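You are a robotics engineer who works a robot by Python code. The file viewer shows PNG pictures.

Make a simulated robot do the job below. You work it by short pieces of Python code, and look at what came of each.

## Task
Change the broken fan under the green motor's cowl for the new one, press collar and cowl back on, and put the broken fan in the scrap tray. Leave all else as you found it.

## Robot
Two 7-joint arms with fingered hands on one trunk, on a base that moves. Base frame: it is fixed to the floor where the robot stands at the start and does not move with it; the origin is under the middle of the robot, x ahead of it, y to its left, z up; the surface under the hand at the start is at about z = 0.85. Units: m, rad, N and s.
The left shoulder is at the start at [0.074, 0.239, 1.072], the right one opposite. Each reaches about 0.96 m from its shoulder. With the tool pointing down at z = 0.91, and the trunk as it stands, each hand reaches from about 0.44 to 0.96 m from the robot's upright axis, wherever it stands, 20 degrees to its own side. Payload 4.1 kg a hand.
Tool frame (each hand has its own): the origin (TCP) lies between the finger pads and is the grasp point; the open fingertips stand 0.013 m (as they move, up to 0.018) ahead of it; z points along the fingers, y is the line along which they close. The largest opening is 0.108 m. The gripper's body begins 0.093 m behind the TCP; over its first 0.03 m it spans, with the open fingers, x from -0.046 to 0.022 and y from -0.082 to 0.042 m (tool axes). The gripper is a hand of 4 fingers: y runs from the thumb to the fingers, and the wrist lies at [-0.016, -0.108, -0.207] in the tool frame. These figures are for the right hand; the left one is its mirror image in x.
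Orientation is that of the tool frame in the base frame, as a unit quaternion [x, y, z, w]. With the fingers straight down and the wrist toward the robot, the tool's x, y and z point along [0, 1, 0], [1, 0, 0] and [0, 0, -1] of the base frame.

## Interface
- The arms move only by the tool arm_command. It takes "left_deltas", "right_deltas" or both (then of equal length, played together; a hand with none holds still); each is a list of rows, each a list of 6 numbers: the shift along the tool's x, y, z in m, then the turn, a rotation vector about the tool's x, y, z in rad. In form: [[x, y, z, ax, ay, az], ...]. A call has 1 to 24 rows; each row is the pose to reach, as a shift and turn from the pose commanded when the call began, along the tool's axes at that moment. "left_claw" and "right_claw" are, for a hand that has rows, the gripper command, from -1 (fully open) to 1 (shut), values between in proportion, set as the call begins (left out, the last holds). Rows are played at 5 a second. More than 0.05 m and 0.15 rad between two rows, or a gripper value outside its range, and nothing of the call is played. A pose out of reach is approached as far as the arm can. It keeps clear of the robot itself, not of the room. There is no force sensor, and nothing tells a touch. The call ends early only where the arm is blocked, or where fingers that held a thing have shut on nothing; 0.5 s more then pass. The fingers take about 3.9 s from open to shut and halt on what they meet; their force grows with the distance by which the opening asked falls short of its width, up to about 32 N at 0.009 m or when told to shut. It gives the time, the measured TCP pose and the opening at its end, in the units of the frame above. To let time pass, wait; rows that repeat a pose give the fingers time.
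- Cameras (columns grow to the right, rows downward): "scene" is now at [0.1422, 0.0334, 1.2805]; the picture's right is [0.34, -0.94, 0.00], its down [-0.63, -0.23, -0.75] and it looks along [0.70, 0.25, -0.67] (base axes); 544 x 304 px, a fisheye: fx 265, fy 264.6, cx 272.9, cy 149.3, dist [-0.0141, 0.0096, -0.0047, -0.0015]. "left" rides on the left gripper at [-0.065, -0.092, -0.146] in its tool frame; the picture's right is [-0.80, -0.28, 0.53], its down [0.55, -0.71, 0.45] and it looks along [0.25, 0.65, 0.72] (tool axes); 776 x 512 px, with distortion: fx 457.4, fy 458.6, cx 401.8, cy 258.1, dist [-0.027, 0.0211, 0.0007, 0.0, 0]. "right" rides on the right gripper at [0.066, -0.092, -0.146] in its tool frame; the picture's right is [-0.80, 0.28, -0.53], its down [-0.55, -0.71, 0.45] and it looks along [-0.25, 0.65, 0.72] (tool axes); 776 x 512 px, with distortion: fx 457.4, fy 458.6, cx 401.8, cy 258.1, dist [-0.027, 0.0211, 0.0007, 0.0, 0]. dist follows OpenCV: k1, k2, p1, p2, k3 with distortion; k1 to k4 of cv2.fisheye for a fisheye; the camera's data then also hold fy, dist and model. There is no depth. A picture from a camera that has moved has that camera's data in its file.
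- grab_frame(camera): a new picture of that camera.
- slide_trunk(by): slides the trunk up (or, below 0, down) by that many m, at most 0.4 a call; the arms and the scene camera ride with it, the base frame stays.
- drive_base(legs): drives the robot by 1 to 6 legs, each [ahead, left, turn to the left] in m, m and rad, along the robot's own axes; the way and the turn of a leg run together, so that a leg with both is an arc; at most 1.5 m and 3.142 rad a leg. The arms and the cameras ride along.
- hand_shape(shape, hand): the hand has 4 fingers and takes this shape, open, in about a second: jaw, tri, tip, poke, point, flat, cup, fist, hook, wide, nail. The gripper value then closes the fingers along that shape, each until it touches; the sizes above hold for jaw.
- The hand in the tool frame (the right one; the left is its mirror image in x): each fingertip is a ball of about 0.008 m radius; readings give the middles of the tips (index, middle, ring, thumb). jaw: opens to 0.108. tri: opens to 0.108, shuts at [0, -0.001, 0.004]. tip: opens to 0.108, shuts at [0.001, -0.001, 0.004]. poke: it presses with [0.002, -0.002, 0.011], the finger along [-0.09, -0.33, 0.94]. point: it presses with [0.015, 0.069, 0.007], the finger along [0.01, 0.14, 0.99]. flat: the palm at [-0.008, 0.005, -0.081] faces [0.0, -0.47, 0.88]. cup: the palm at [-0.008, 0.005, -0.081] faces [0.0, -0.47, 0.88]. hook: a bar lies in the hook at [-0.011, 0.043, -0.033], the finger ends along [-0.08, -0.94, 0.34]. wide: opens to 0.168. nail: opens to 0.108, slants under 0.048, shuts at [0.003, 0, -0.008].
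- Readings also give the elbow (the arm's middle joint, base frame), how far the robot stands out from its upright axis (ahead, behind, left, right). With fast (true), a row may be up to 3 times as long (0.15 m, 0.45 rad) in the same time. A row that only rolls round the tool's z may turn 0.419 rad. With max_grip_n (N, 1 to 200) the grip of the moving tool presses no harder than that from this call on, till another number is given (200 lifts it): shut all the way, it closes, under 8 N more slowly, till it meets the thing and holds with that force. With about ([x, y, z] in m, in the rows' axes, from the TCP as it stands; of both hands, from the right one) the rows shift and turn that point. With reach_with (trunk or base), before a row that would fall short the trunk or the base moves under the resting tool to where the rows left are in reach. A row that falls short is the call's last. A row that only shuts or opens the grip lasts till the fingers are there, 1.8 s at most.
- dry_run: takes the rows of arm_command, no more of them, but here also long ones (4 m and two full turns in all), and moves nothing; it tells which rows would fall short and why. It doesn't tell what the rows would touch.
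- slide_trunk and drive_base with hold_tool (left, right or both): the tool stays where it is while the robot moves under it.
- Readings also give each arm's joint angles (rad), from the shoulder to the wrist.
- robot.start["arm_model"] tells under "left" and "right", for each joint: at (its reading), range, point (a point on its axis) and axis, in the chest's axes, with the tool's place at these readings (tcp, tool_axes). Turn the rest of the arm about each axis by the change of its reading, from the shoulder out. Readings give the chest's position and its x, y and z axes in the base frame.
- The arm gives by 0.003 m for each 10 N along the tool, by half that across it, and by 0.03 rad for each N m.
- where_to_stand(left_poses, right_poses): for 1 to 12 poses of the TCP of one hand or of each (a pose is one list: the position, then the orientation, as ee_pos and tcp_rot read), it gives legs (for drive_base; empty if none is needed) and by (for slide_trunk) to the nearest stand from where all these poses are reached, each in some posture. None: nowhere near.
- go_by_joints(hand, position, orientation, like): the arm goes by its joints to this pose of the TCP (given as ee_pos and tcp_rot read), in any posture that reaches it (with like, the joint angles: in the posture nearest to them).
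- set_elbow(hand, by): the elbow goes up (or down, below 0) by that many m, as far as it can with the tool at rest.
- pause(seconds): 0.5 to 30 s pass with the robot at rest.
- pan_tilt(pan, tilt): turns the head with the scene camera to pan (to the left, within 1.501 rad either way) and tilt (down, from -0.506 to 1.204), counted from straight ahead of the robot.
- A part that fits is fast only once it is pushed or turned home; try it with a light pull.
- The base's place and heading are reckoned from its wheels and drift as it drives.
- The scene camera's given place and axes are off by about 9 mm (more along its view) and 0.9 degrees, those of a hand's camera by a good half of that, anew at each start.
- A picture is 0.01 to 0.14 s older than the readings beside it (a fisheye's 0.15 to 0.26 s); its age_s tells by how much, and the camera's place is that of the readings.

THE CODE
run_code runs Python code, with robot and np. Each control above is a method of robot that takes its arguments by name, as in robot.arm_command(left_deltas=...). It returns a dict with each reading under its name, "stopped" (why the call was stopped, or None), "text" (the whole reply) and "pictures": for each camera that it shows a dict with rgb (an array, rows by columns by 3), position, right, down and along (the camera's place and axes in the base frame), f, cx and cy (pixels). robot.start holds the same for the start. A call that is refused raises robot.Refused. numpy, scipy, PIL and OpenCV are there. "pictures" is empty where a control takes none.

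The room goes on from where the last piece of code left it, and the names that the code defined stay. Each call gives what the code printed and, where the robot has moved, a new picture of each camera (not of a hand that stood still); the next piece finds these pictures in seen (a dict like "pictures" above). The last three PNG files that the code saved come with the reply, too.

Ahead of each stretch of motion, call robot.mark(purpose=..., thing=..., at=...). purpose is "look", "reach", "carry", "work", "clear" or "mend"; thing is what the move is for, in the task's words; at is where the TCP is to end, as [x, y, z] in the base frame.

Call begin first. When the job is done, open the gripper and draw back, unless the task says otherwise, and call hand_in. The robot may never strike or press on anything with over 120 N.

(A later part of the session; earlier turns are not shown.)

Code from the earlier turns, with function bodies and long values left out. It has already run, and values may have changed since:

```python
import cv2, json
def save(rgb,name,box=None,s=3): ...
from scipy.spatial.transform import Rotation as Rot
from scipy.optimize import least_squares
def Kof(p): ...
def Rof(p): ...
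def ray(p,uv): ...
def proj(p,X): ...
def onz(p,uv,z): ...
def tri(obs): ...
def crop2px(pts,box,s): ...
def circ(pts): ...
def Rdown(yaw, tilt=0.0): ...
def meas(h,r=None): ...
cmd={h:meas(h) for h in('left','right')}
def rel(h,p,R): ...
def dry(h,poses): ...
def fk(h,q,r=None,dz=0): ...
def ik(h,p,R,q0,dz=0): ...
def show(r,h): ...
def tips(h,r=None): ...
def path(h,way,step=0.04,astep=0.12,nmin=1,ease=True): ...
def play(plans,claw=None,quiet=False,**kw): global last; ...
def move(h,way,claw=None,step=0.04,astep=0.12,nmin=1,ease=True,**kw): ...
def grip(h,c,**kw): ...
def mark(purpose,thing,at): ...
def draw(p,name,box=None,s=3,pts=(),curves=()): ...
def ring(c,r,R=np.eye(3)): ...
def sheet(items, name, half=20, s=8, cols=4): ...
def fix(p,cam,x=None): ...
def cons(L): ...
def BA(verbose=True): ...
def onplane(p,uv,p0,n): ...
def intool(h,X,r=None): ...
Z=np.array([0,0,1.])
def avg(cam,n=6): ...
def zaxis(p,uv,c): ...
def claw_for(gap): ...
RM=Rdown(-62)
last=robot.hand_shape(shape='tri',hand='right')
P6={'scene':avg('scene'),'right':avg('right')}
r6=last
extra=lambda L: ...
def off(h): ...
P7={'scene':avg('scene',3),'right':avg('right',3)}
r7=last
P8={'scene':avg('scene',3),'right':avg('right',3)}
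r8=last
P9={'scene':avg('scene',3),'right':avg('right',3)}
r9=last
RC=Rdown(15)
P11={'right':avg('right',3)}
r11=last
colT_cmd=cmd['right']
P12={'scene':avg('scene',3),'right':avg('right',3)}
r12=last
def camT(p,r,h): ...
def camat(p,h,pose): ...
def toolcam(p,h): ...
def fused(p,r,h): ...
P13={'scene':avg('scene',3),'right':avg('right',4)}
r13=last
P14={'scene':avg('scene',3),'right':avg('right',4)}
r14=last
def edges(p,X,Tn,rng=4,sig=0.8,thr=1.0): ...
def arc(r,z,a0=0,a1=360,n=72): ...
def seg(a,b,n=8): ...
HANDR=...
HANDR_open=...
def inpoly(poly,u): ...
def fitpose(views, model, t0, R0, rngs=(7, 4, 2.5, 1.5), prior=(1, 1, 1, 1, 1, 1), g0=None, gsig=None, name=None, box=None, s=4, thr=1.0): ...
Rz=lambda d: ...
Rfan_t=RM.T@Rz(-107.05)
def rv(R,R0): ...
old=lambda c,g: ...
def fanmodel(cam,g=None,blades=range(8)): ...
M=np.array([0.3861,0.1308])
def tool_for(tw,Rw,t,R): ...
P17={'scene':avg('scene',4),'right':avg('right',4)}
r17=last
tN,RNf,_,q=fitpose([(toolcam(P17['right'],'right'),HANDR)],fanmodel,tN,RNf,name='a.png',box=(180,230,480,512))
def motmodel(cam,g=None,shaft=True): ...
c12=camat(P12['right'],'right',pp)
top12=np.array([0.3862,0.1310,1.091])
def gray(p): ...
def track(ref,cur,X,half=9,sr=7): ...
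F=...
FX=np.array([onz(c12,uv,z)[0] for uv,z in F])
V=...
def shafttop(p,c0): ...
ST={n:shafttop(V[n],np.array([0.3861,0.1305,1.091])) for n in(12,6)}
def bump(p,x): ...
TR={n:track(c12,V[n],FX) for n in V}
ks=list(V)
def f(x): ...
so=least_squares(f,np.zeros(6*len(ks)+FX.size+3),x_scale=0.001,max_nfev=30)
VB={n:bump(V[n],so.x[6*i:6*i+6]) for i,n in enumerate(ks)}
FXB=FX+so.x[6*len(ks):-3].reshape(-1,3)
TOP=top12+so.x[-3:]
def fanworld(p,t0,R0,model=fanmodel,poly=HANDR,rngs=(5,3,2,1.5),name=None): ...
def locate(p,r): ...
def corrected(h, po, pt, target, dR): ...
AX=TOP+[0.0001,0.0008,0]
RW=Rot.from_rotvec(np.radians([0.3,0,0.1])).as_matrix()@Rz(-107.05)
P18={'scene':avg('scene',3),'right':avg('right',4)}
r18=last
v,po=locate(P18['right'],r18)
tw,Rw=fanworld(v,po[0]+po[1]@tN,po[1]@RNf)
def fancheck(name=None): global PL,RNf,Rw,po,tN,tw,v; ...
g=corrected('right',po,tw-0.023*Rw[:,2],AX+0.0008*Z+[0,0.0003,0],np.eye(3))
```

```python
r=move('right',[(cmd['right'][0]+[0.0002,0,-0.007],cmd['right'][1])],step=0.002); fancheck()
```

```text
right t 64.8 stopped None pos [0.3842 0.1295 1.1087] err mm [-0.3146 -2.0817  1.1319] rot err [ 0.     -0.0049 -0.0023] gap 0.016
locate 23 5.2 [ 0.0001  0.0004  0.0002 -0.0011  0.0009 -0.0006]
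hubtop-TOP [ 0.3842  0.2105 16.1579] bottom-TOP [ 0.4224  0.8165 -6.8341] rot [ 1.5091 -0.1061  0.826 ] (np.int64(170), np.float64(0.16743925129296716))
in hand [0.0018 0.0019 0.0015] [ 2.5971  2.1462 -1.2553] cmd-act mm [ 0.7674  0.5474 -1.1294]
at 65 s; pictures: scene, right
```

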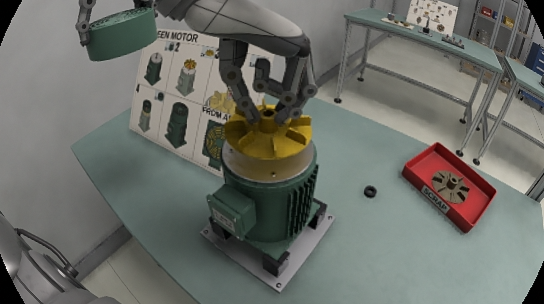

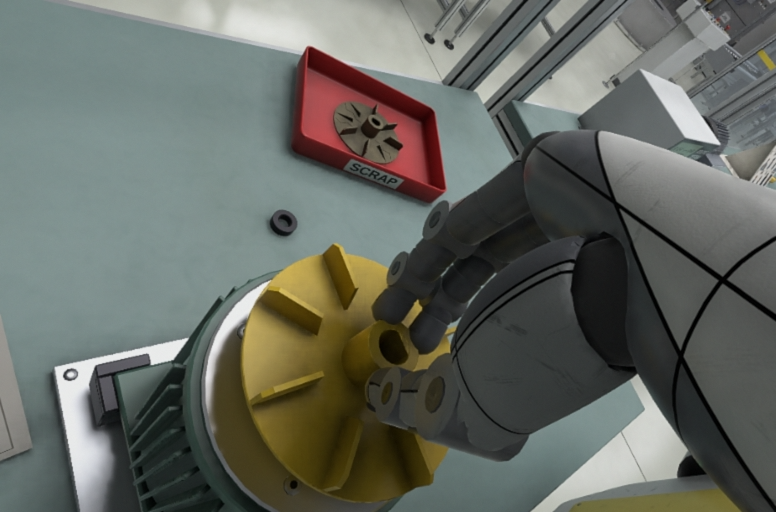

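```python
g=cmd['right'][0]+[0,0.0007,-0.0282]
mark('work','new fan',g)
r=move('right',[(g,cmd['right'][1])],step=0.004); fancheck('a.png'); print(r['right_fingertips'])
```

```text
right t 67.1 stopped None pos [0.3848 0.1313 1.0818] err mm [ 0.2854 -0.9817  2.4319] rot err [ 0.0005 -0.0069 -0.0042] gap 0.0161
locate 23 10.8 [-0.0003  0.     -0.     -0.0008 -0.0001 -0.0006]
hubtop-TOP [ 0.5743  1.1377 -9.8318] bottom-TOP [  0.6398   1.1817 -32.8316] rot [ 0.1083 -0.164   0.8656] (np.int64(151), np.float64(0.20459343307461839))
in hand [0.0019 0.0017 0.0008] [ 1.4302  1.4548 -1.3264] cmd-act mm [ 0.6498  0.594  -2.6092]
[[0.0096, 0.0165, 0.0034], [-0.0094, 0.014, 0.004], [-0.0267, -0.0043, -0.0702], [0.0, -0.0165, 0.003]]
at 67 s; pictures: scene, right, a.png
```

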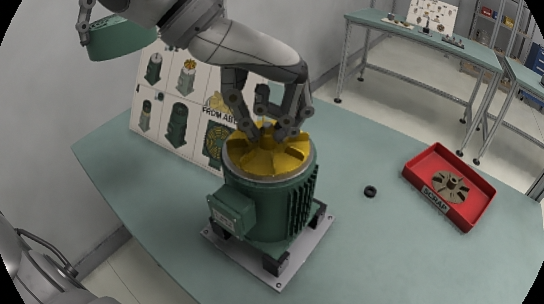

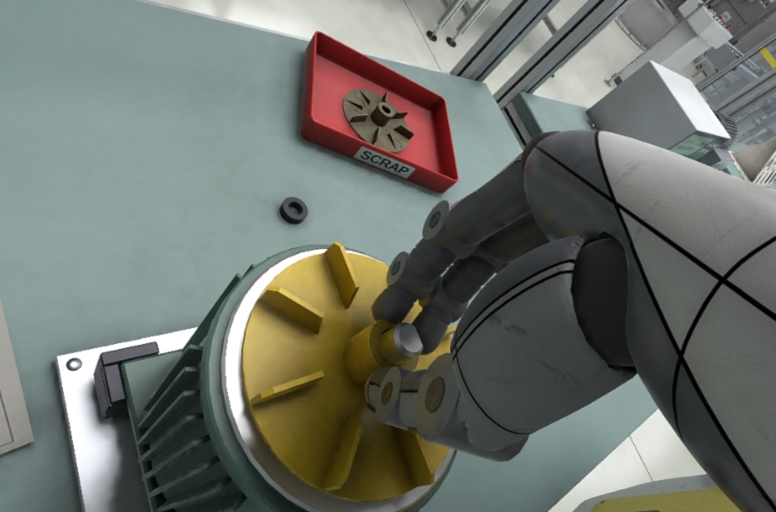

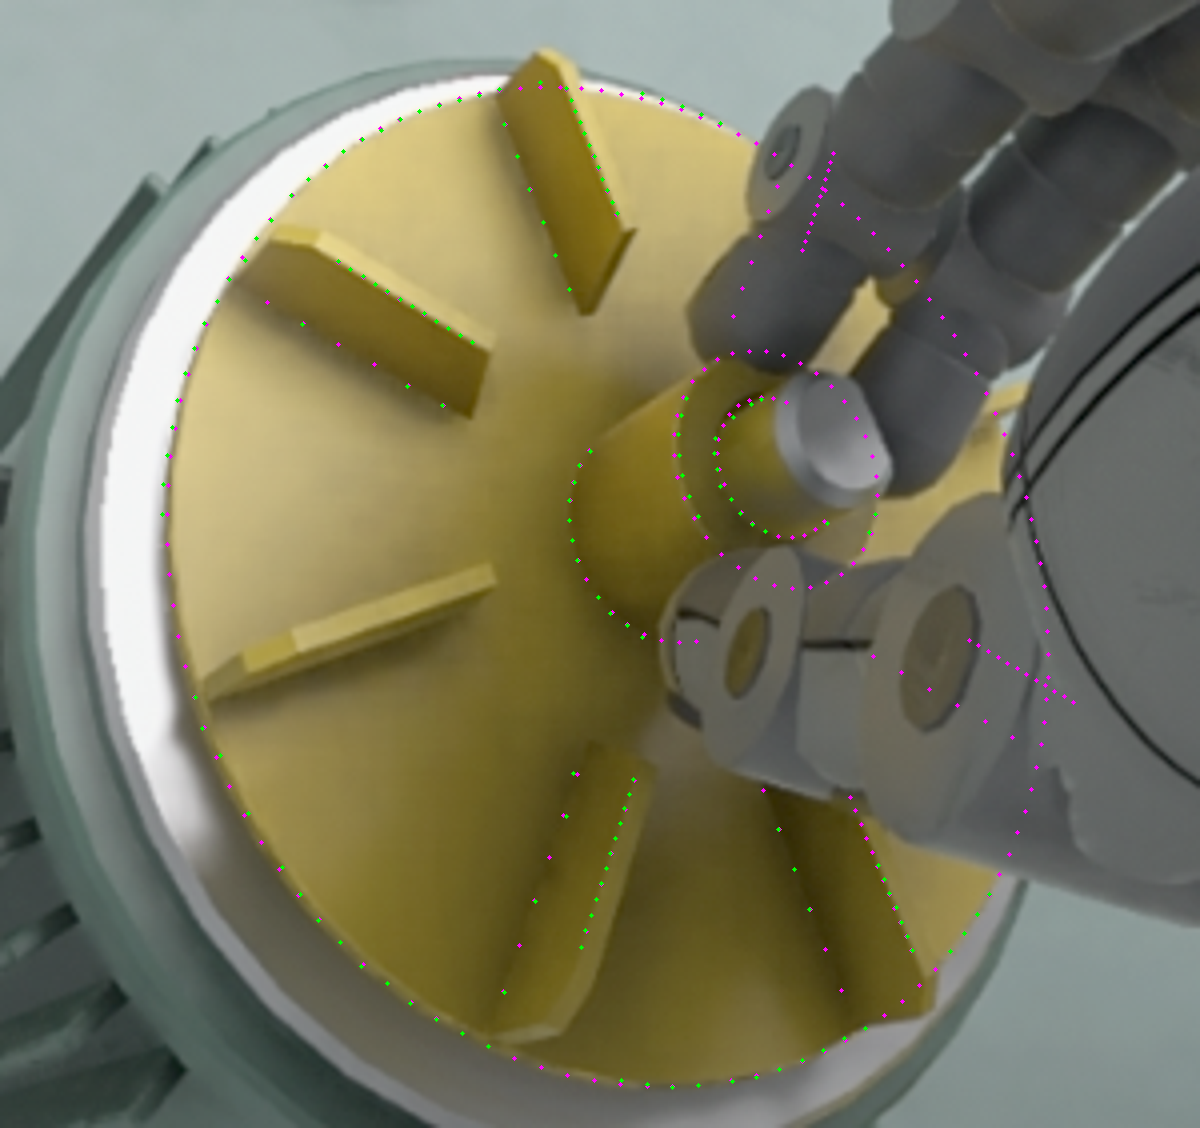

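```python
COLP=np.array([0.0138,0.009,0.0075])
def colmodel(cam,g=None):
    ro,h,ri=COLP if g is None else g; o=[arc(ro,0,n=48)]
    X,T=arc(ro,-h,n=48); near=(X[:,:2]/ro)@cam[:2]>0.02; o.append((X[near],T[near]))
    X,T=arc(ri,0,n=32); near=(X[:,:2]/ri)@cam[:2]>-0.03; o.append((X[near],T[near]))
    return np.vstack([a for a,b in o]),np.vstack([b for a,b in o])
p11=fused(P11['right'],r11,'right'); v11=camat(P11['right'],'right',p11)
c0=onz(v11,crop2px([(380,462)],(320,270),6),0.8602)[0]
CT,_,g,q=fitpose([(v11,None)],colmodel,c0,np.eye(3),rngs=(3,2,1.5),prior=(1,1,1e-5,1e-3,1e-3,1e-5),g0=COLP,gsig=0.002,name='b.png',box=(320,280,460,410),s=7,thr=0.5)
print(CT,g,q,(CT-p11[0])@p11[1],colT_cmd[0]-p11[0]); COLP=g
mark('clear','new fan',cmd['right'][0]+0.04*Z)
r=grip('right',claw_for(0.029)); print(r['right_fingertips'])
pK=np.array([*CT[:2],0.8635])-RC@np.array([0.0,0.0012,0])+[0.0012,0.001,0]
mark('reach','collar',pK)
c=cmd['right']
r=move('right',[(c[0]+0.025*Z,c[1]),(c[0]+[0.005,-0.007,0.045],c[1]),([0.45,0.04,1.125],Rdown(-40)),([0.52,-0.035,1.06],Rdown(-5)),(pK+0.1*Z,RC),(pK+0.02*Z,RC)],claw=claw_for(0.029))
P19={'scene':avg('scene',4),'right':avg('right',4)}; r19=last; po=fused(P19['right'],r19,'right')
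CT2,_,_,q=fitpose([(camat(P19['right'],'right',po),HANDR_open)],colmodel,CT,np.eye(3),prior=(1,1,1e-5,1e-3,1e-3,1e-5),name='a.png',box=(300,290,440,420),s=7,thr=0.5)
print(CT2,q,(CT2-po[0])@po[1],cmd['right'][0]-po[0])
```

```text
[ 0.5371 -0.0461  0.8602] [0.0138 0.0096 0.0074] (np.int64(80), np.float64(0.134916250794067)) [0.0054 0.0002 0.0028] [0.0017 0.0013 0.0005]
right t 68.6 stopped None pos [0.3834 0.1311 1.0798] err mm [-1.1146 -1.1817  0.4319] rot err [-0.0019 -0.0054 -0.0023] gap 0.0293
[[0.0097, 0.023, 0.0034], [-0.0099, 0.0223, 0.0039], [-0.0272, -0.0071, -0.0611], [-0.001, -0.0227, 0.0038]]
right t 72.5 stopped None pos [ 0.5356 -0.0473  0.8859] err mm [-1.5896 -1.9307  2.4   ] rot err [-0.0032  0.0024  0.002 ] gap 0.0304
[ 0.5381 -0.0462  0.8602] (np.int64(71), np.float64(0.11915527822058646)) [0.0003 0.0033 0.0252] [ 0.0022  0.0019 -0.0019]
at 72 s; pictures: scene, right, b.png, a.png
```

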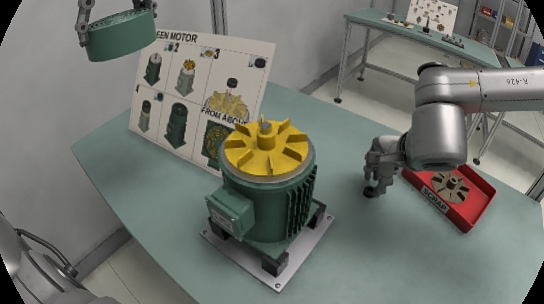

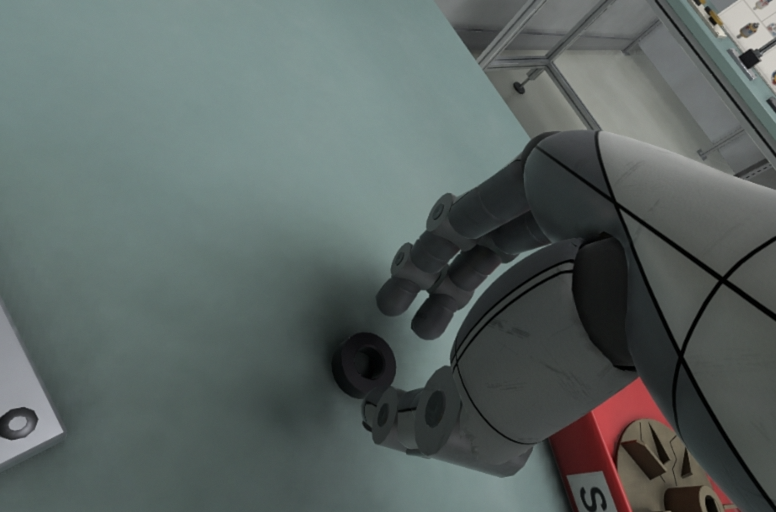

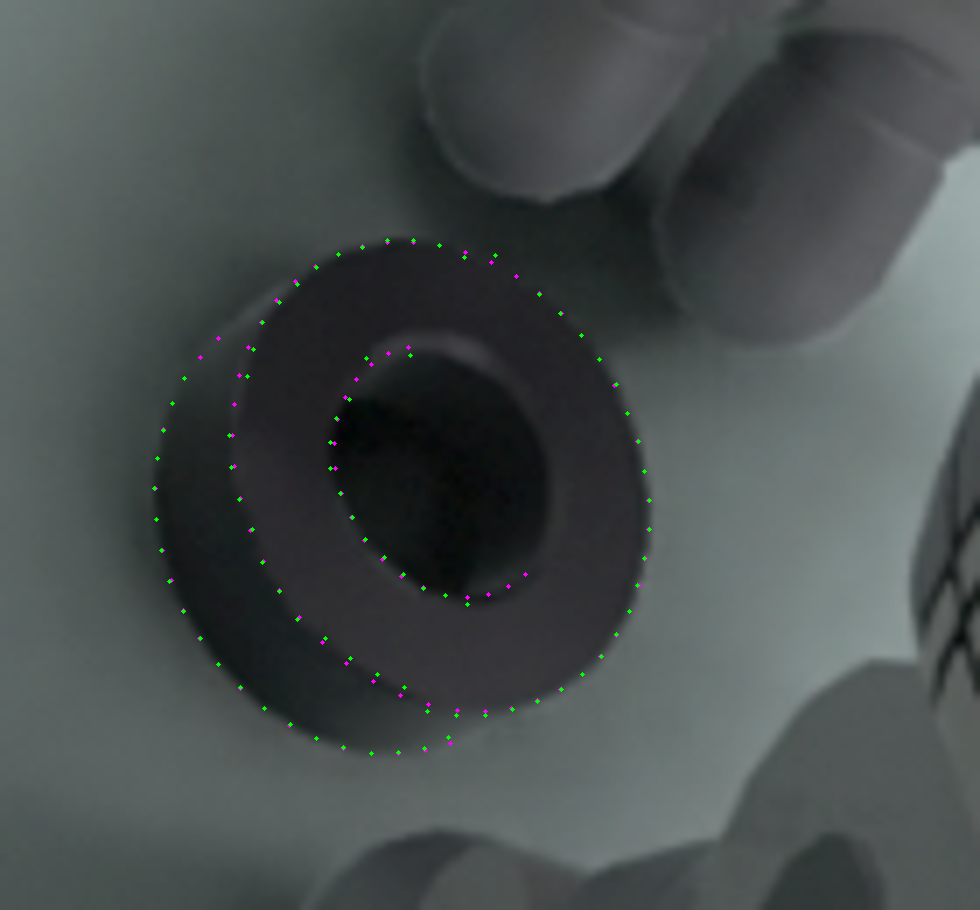

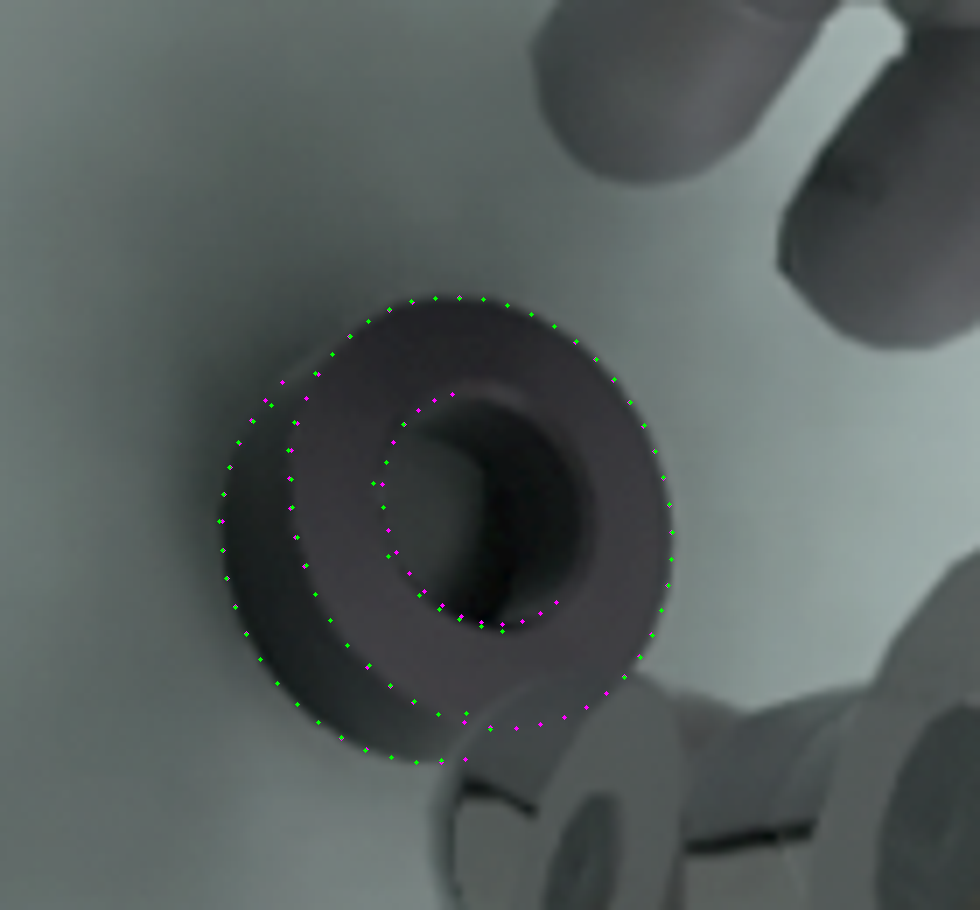

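```python
tgt=np.array([-0.0003,0.0012,0.0012])
pK2=cmd['right'][0]+po[1]@((CT2-po[0])@po[1]-tgt)+0.0006*Z
mark('reach','collar',pK2)
r=move('right',[(pK2+0.014*Z,RC),(pK2,RC)],claw=claw_for(0.036),step=0.006); print(r['right_fingertips'])
a=avg('right',3); po=fused(a,last,'right')
CT3,_,_,q=fitpose([(camat(a,'right',po),HANDR_open)],colmodel,CT2,np.eye(3),prior=(1,1,1e-5,1e-3,1e-3,1e-5),name='a.png',box=(325,280,465,410),s=7,thr=0.5)
tK=(CT3-po[0])@po[1]; print(CT3,q,tK,cmd['right'][0]-po[0])
```

```text
right t 74.0 stopped None pos [ 0.5374 -0.0451  0.863 ] err mm [-1.6078 -0.8065  2.8647] rot err [0.    0.    0.002] gap 0.0359
[[0.0103, 0.0251, 0.0037], [-0.0101, 0.0249, 0.0037], [-0.0272, -0.0068, -0.0608], [-0.0016, -0.026, 0.0024]]
[ 0.5379 -0.0459  0.8602] (np.int64(67), np.float64(0.29270656550564794)) [-0.0016  0.0005  0.0034] [ 0.002   0.0002 -0.0034]
at 74 s; pictures: scene, right, a.png
```

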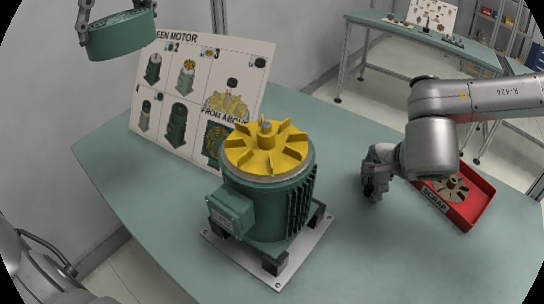

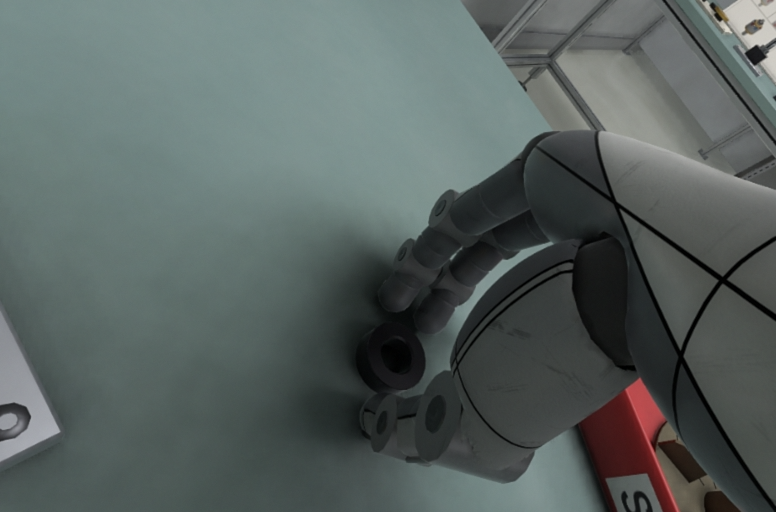

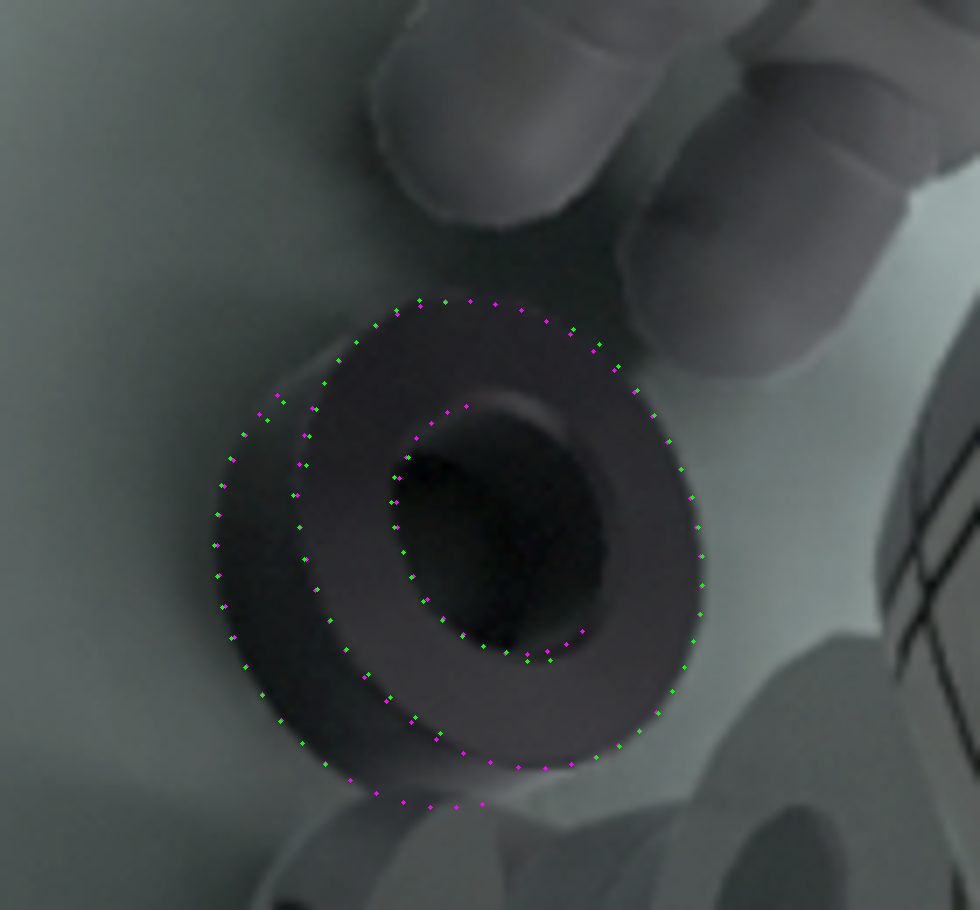

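```python
r=grip('right',1.0,max_grip_n=12); print(r['right_fingertips'])
Rcol_t=np.diag([1.,-1,-1])
def colhand(t0,R0,name='a.png',rngs=(6,4,2.5,1.5)):
    global PL
    PL=avg('right',5)
    t,R,_,q=fitpose([(toolcam(PL,'right'),HANDR)],colmodel,t0,R0,rngs=rngs,prior=(1,1,0.004,0.1,0.1,1e-5),name=name,box=(325,280,465,410),s=7,thr=0.5)
    print('collar in hand',t,rv(R,Rcol_t),q); return t,R
tK,RK=colhand(np.array([0,0.001,0.003]),Rcol_t)
mark('carry','collar',[*M,1.093])
r=move('right',[(pK2+0.025*Z,RC)],step=0.008); print(r['right_fingertips'])
tK,RK=colhand(tK,RK,'b.png')
```

```text
right t 75.7 stopped None pos [ 0.5371 -0.0448  0.8632] err mm [-1.9078 -0.5065  3.0647] rot err [ 0.0016 -0.0012  0.002 ] gap 0.0194
[[0.0097, 0.0154, 0.0042], [-0.0095, 0.0151, 0.0039], [-0.0265, -0.0068, -0.0636], [-0.0016, -0.0207, 0.0031]]
collar in hand [-0.0018  0.0013  0.0063] [ 3.3447 -0.3353 -0.    ] (np.int64(35), np.float64(0.24317787828770399))
right t 77.2 stopped None pos [ 0.5383 -0.0445  0.8865] err mm [-0.7078 -0.2065  1.3647] rot err [0.    0.    0.002] gap 0.0186
[[0.0094, 0.0159, 0.0038], [-0.0099, 0.0151, 0.0033], [-0.0268, -0.0047, -0.0715], [-0.0006, -0.0207, 0.0033]]
collar in hand [-0.0018  0.0016  0.0067] [ 0.3446  1.366  -0.0409] (np.int64(35), np.float64(0.1599860752993563))
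at 77 s; pictures: scene, right, a.png, b.png
```

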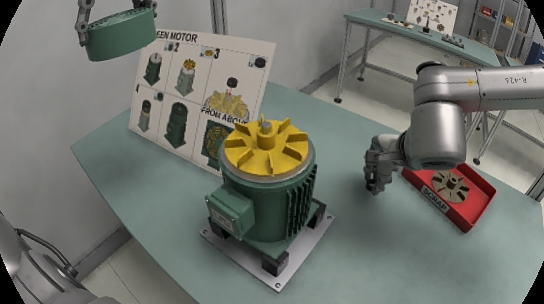

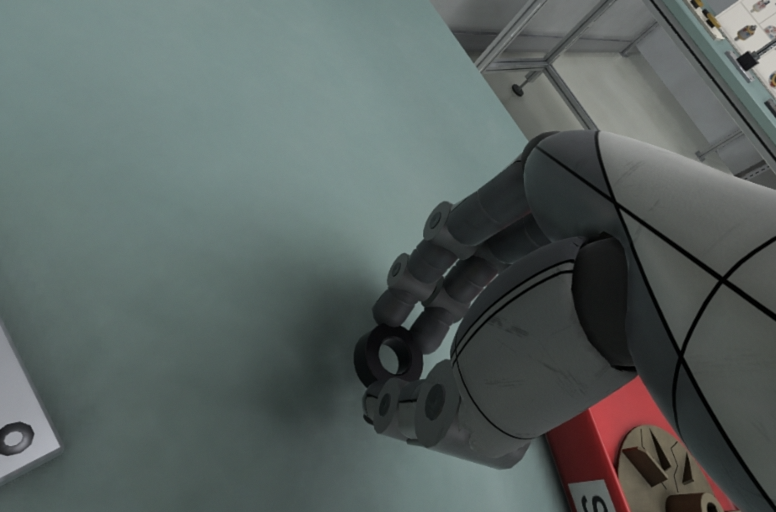

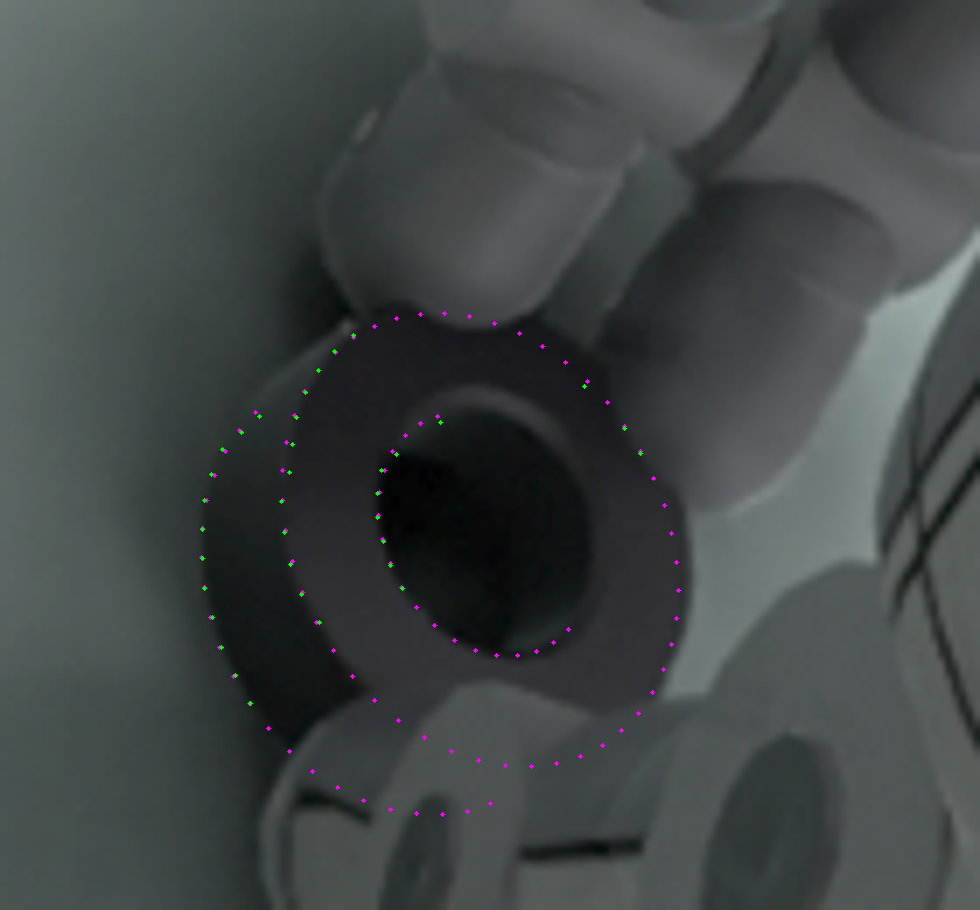

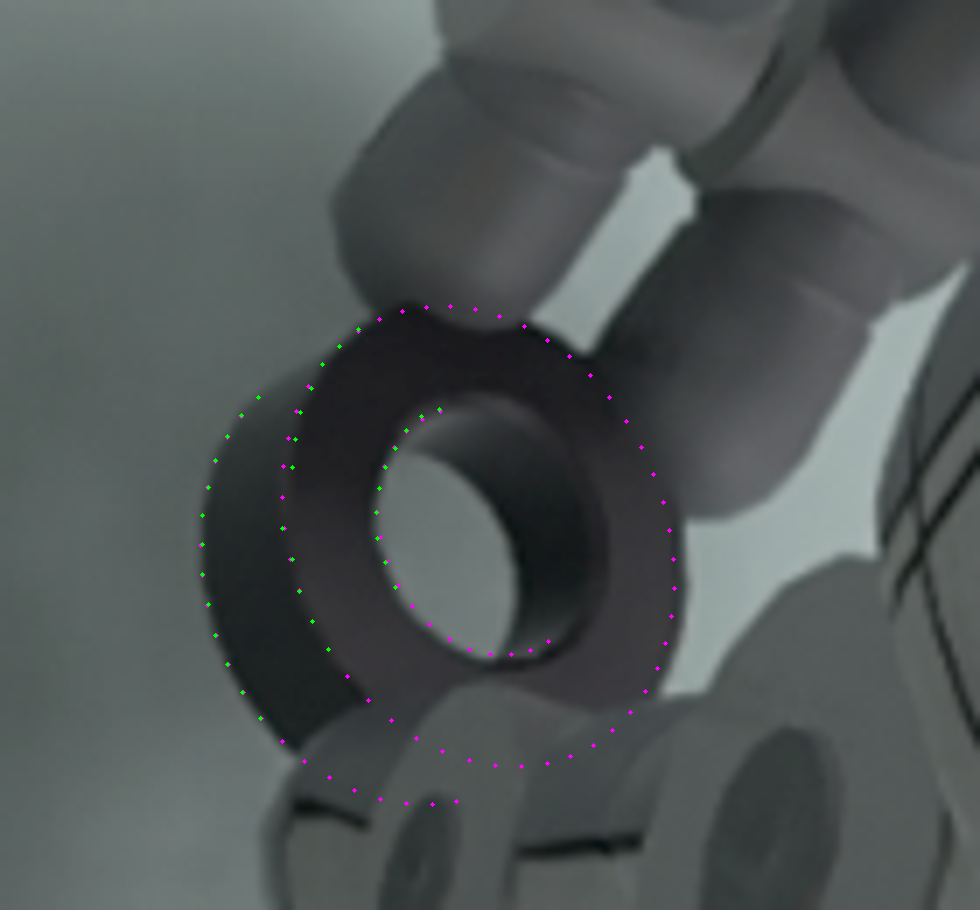

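```python
HANDK=np.array([(776,100),(520,125),(425,195),(383,255),(368,305),(378,323),(384,324),(390,330),(399,329),(402,322),(411,328),(408,334),(414,351),(424,357),(440,357),(440,362),(422,376),(408,378),(396,375),(380,377),(364,386),(360,412),(374,428),(420,444),(512,470),(776,512)],np.int32)
def colmodel2(cam,g=None):
    X0,T0=colmodel(cam); ri,h=COLP2 if g is None else g
    X,T=arc(ri,-h,n=48); far=(X[:,:2]/ri)@cam[:2]/np.linalg.norm(cam[:2])<-0.6
    return np.vstack([X0,X[far]]),np.vstack([T0,T[far]])
COLP2=np.array([0.0068,0.0085])
tK,RK,COLP2,q=fitpose([(toolcam(PL,'right'),HANDK)],colmodel2,np.array([-0.0005,0.0,0.0034]),Rcol_t,rngs=(3,2,1.5),prior=(1,1,0.001,0.05,0.05,1e-5),g0=COLP2,gsig=0.001,name='b.png',box=(325,280,465,410),s=7,thr=0.5)
print(tK,rv(RK,Rcol_t),COLP2,q)
pJ=AX+(0.0096+0.008)*Z-RM@tK+[0.001,0.0012,-0.0008]
r=move('right',[(pK2+0.1*Z,RC),([0.52,-0.035,1.07],Rdown(-10)),([0.43,0.07,1.135],Rdown(-50)),(pJ+[0.003,-0.004,0.012],RM),(pJ,RM)]); print(r['right_fingertips'])
def colcheck(name='a.png',rngs=(4,2.5,1.5)):
    global v,po,tw,Rw,tK,RK,PL,PS
    PL=avg('right',5); PS=avg('scene',4); v,po=locate(PL,last)
    tw,Rw,_,q=fitpose([(v,HANDK)],colmodel2,po[0]+po[1]@tK,po[1]@RK,rngs=rngs,prior=(1,1,0.002,0.05,0.05,1e-5),name=name,box=(325,280,465,410),s=7,thr=0.5)
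    tK,RK=(tw-po[0])@po[1],po[1].T@Rw
    print('top-TOP',(tw-TOP)*1000,'bottom-TOP',(tw-0.0096*Rw[:,2]-TOP)*1000,'axis',Rw[:,2],q,'\nin hand',tK,rv(RK,Rcol_t),'cmd-act mm',(cmd['right'][0]-po[0])*1000)
colcheck()
draw(fix(PS,'scene'),'c.png',(225,80,315,170),10,[],[ring(tw,0.0138,Rw),ring(TOP,0.0057),ring(tw-0.0096*Rw[:,2],0.0138,Rw)])
```

```text
[-0.0007 -0.0001  0.0034] [-0.5051  0.4939 -0.    ] [0.0071 0.0084] (np.int64(67), np.float64(0.08960285058426747))
right t 80.7 stopped None pos [0.3891 0.1284 1.1106] err mm [ 1.5356 -3.6671 -0.65  ] rot err [-0.001   0.0039  0.0003] gap 0.0178
[[0.0095, 0.0171, 0.0045], [-0.0089, 0.0155, 0.0044], [-0.0268, -0.0047, -0.0715], [-0.0012, -0.0202, 0.0027]]
locate 22 8.8 [ 0.0001  0.0006  0.0005  0.0001 -0.0004 -0.0007]
top-TOP [ 2.1499 -0.3123 16.7128] bottom-TOP [ 2.062  -0.3758  7.1134] axis [0.0092 0.0066 0.9999] (np.int64(64), np.float64(0.10968350221221754)) 
in hand [-0.0004 -0.0001  0.0033] [-0.157  -0.4669 -0.0026] cmd-act mm [-0.767   2.4424  0.2356]
at 81 s; pictures: scene, right, b.png, a.png, c.png
```

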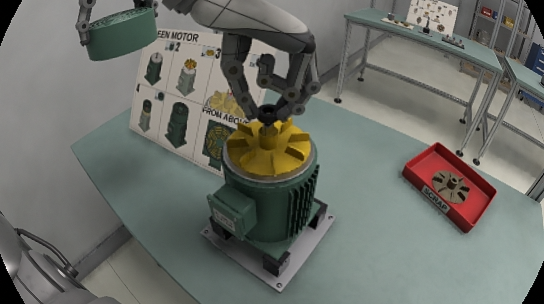

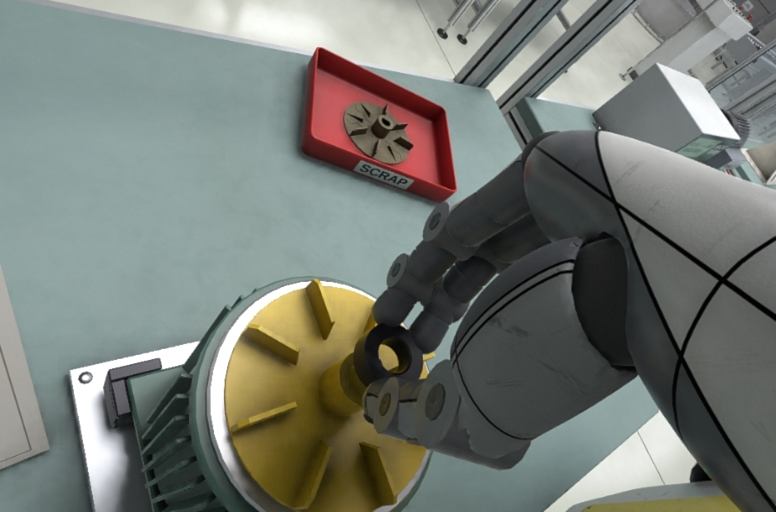

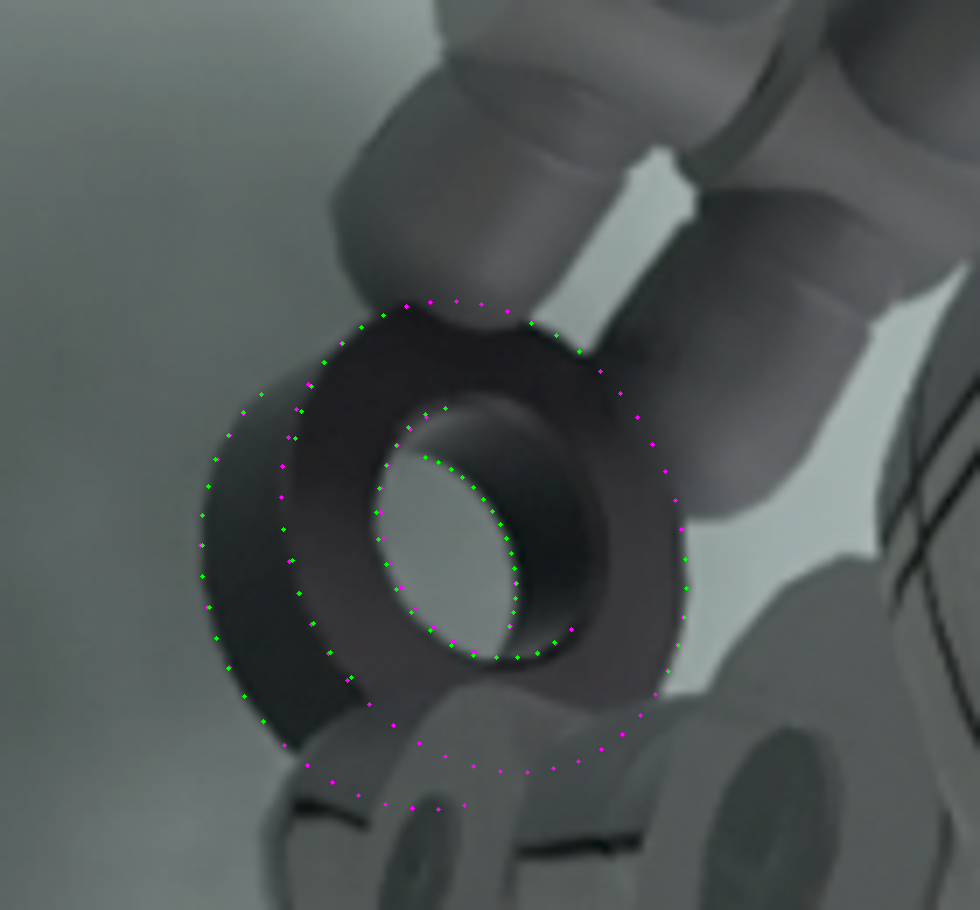

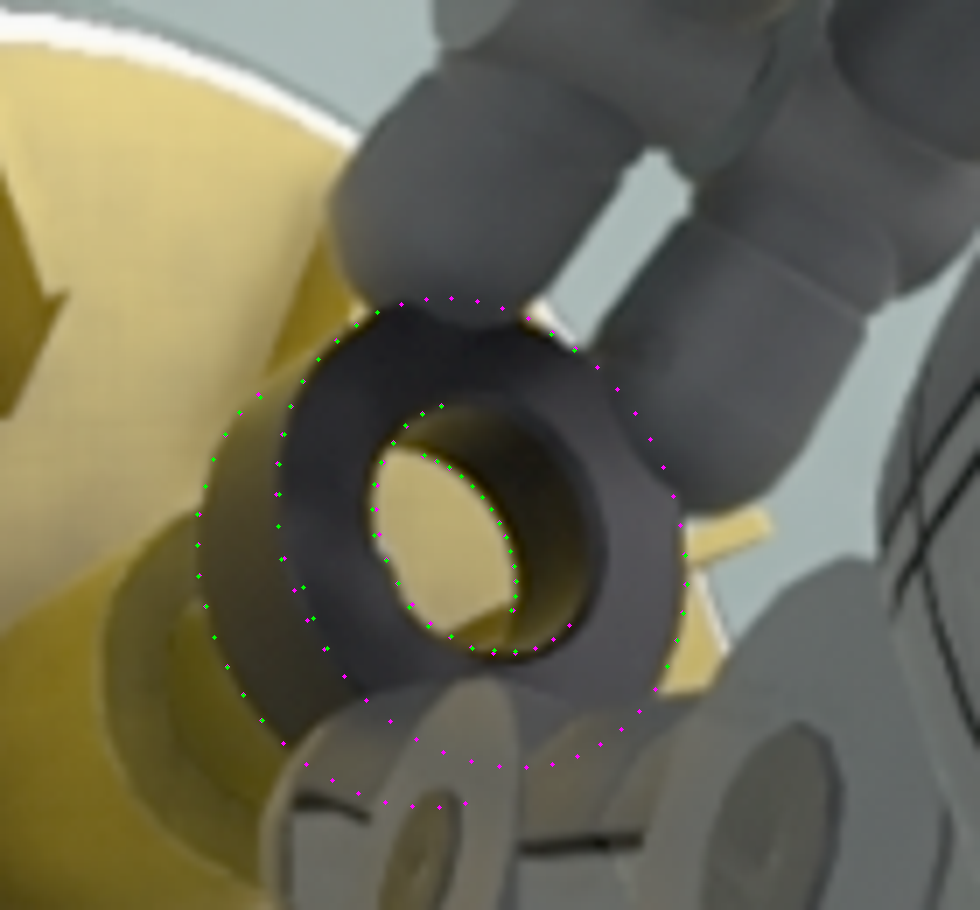

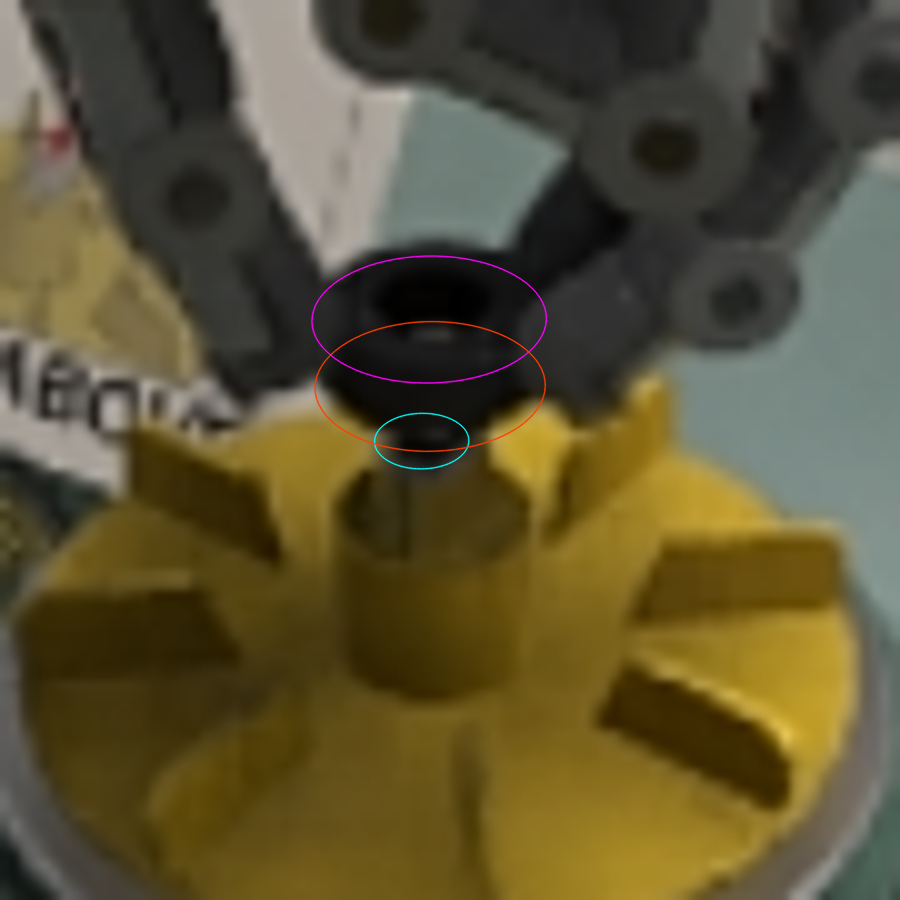

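```python
SREF=fix(P7['scene'],'scene')
SF=np.array([onz(SREF,uv,z)[0] for uv,z in [((278,285),0.861),((329,217),0.861),((206,231),0.861),((209,200),0.99),((234,220),0.99),((289,192),1.03),((303,184),1.03),((315,167),1.03),((250,203),0.99),((275,262),0.89),((225,186),0.99),((405,164),0.88),((472,228),0.87),((337,100),0.008),((459,153),0.008),((72,147),0.85),((175,137),0.88)]])
def slocate(p):
    s=fix(p,'scene'); tr=track(SREF,s,SF,half=7,sr=4); ok=tr[:,2]>0.85
    def f(x):
        r=((proj(bump(s,x),SF)-tr[:,:2])[ok]).ravel()/0.25
        return np.r_[np.sign(r)*np.sqrt(2*np.log1p(r*r/2)),x/[.0006,.0006,.0006,.002,.002,.002]]
    so=least_squares(f,np.zeros(6),x_scale=0.001); print('slocate',ok.sum(),round(so.cost,1),so.x); return bump(s,so.x)
refs=[]
for n in(6,7,8):
    t,R,_,q=fitpose([(VB[n],HANDR_open if n<8 else HANDK)],colmodel,TOP.copy(),np.eye(3),rngs=(3,2,1.5),prior=(1,1,0.0001,0.005,0.005,1e-5),thr=0.5); print(n,(t-TOP)*1000,q); refs.append(t)
CREF=refs[1]
sv=slocate(PS)
def gam(p,g=0.55):
    q=dict(p); q['rgb']=(255*(np.asarray(p['rgb'])/255.)**g).astype(np.uint8); return q
draw(gam(SREF),'a.png',(245,98,292,155),18,[],[ring(CREF,0.0138),ring(CREF,0.0074),ring(CREF-0.0096*Z,0.0138),ring(CREF-0.031*Z,0.0122)])
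draw(gam(sv),'b.png',(245,98,292,155),18,[],[ring(tw,0.0138),ring(tw,0.0074),ring(tw-0.0096*Z,0.0138),ring(CREF-0.031*Z,0.0122),ring(CREF-0.0098*Z,0.0122)])
```

```text
6 [0.0939 0.3765 0.0042] (np.int64(67), np.float64(0.1537834104867808))
7 [0.0426 0.7072 0.0026] (np.int64(65), np.float64(0.33641552045551215))
8 [ 0.0274  0.8301 -0.0011] (np.int64(51), np.float64(0.3171299945504811))
slocate 17 10.0 [-0.0009  0.0014  0.     -0.0006 -0.0006  0.0008]
at 81 s; pictures: a.png, b.png
```

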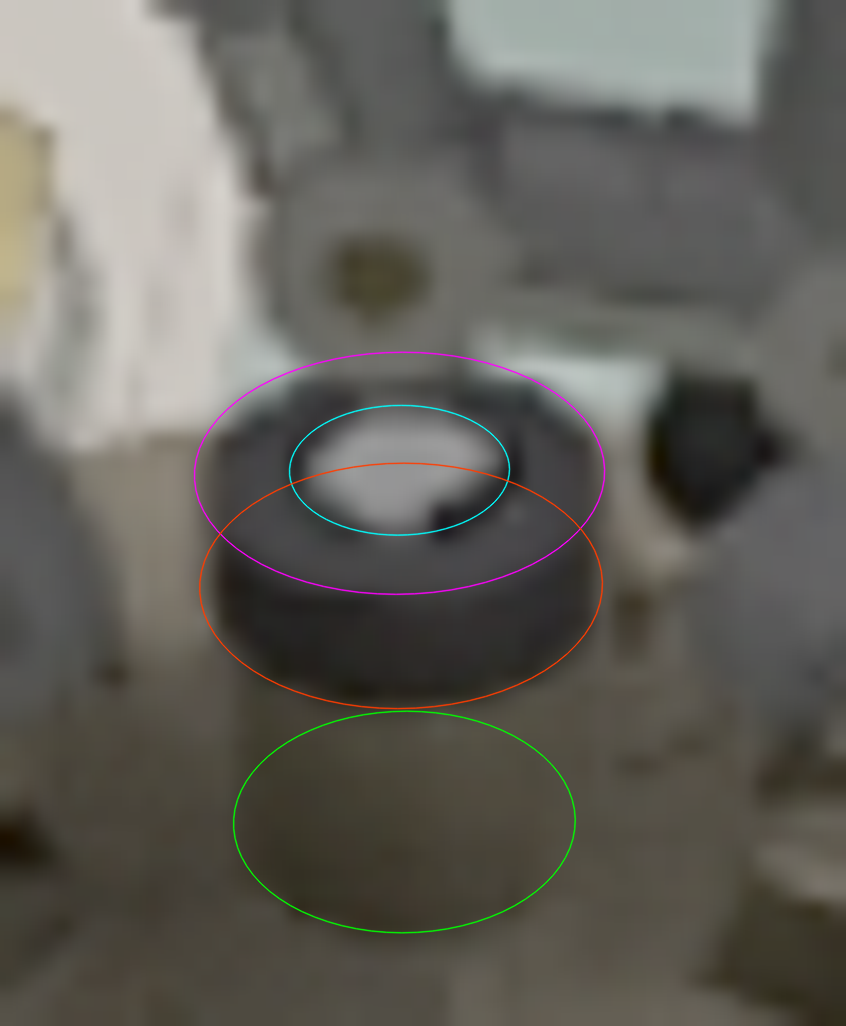

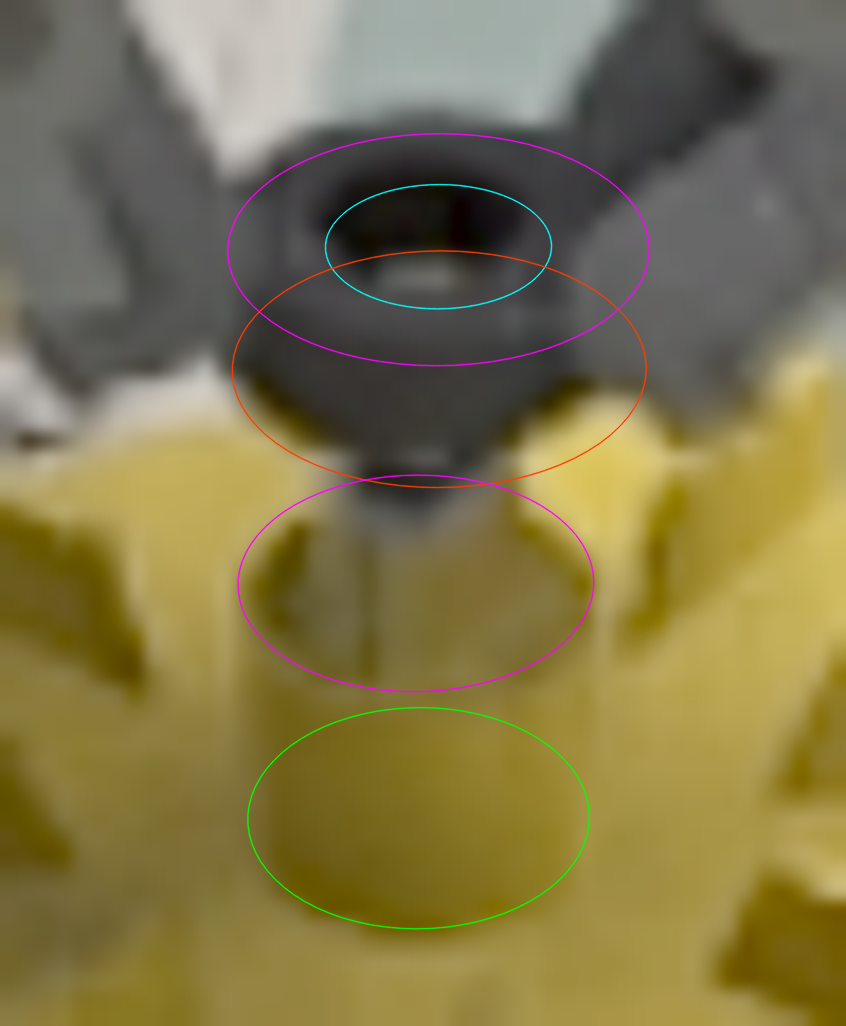

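```python
X,e=tri([(v,proj(v,tw)[0]),(sv,crop2px([(423,226)],(245,98),18)[0])]); print((X-TOP)*1000,e)
k=np.linalg.norm(X-v['position'])/np.linalg.norm(tw-v['position']); print(k)
COLP=COLP*k; COLP2=COLP2*k; tw=v['position']+(tw-v['position'])*k; tK=(tw-po[0])@po[1]; print(tK,(tw-TOP)*1000)
AXC=TOP+[0.0001,0.0006,0]
g=corrected('right',po,tw-0.0095*Z,AXC+0.001*Z,np.eye(3))
print((g[0]-cmd['right'][0])*1000)
r=move('right',[(g[0]+[0.0004,-0.0005,0],g[1])],nmin=3); colcheck()
sv=slocate(PS)
draw(gam(sv),'b.png',(245,98,292,155),18,[],[ring(tw,0.0136),ring(tw,0.0074),ring(tw-0.0096*Z,0.0136),ring(CREF-0.031*Z,0.0122),ring(CREF-0.0098*Z,0.0122)])
```

```text
[ 2.2527  0.6971 17.9647] [array([-0.0629,  0.1819]), array([ 0.054 , -0.0344])]
0.9914656120786302
[ 0.0002 -0.0009  0.002 ] [ 2.2962  0.6454 17.9982]
[-2.1962 -0.0454 -7.4982]
right t 82.0 stopped None pos [0.3852 0.1305 1.1034] err mm [-0.5682 -1.0217 -0.3518] rot err [0.001  0.0044 0.0022] gap 0.0172
locate 23 5.0 [ 0.0002 -0.0002  0.0002 -0.0005 -0.0003 -0.0008]
top-TOP [-0.9991  2.5388 11.1346] bottom-TOP [-1.091   2.4006  1.536 ] axis [0.0096 0.0144 0.9999] (np.int64(64), np.float64(0.19151955050897573)) 
in hand [ 0.0004 -0.0016  0.0017] [-0.6145 -0.6621  0.0011] cmd-act mm [ 0.5616  0.6952 -0.0742]
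slocate 17 1.6 [-0.      0.      0.     -0.0001  0.0001  0.    ]
at 82 s; pictures: scene, right, a.png, b.png
```

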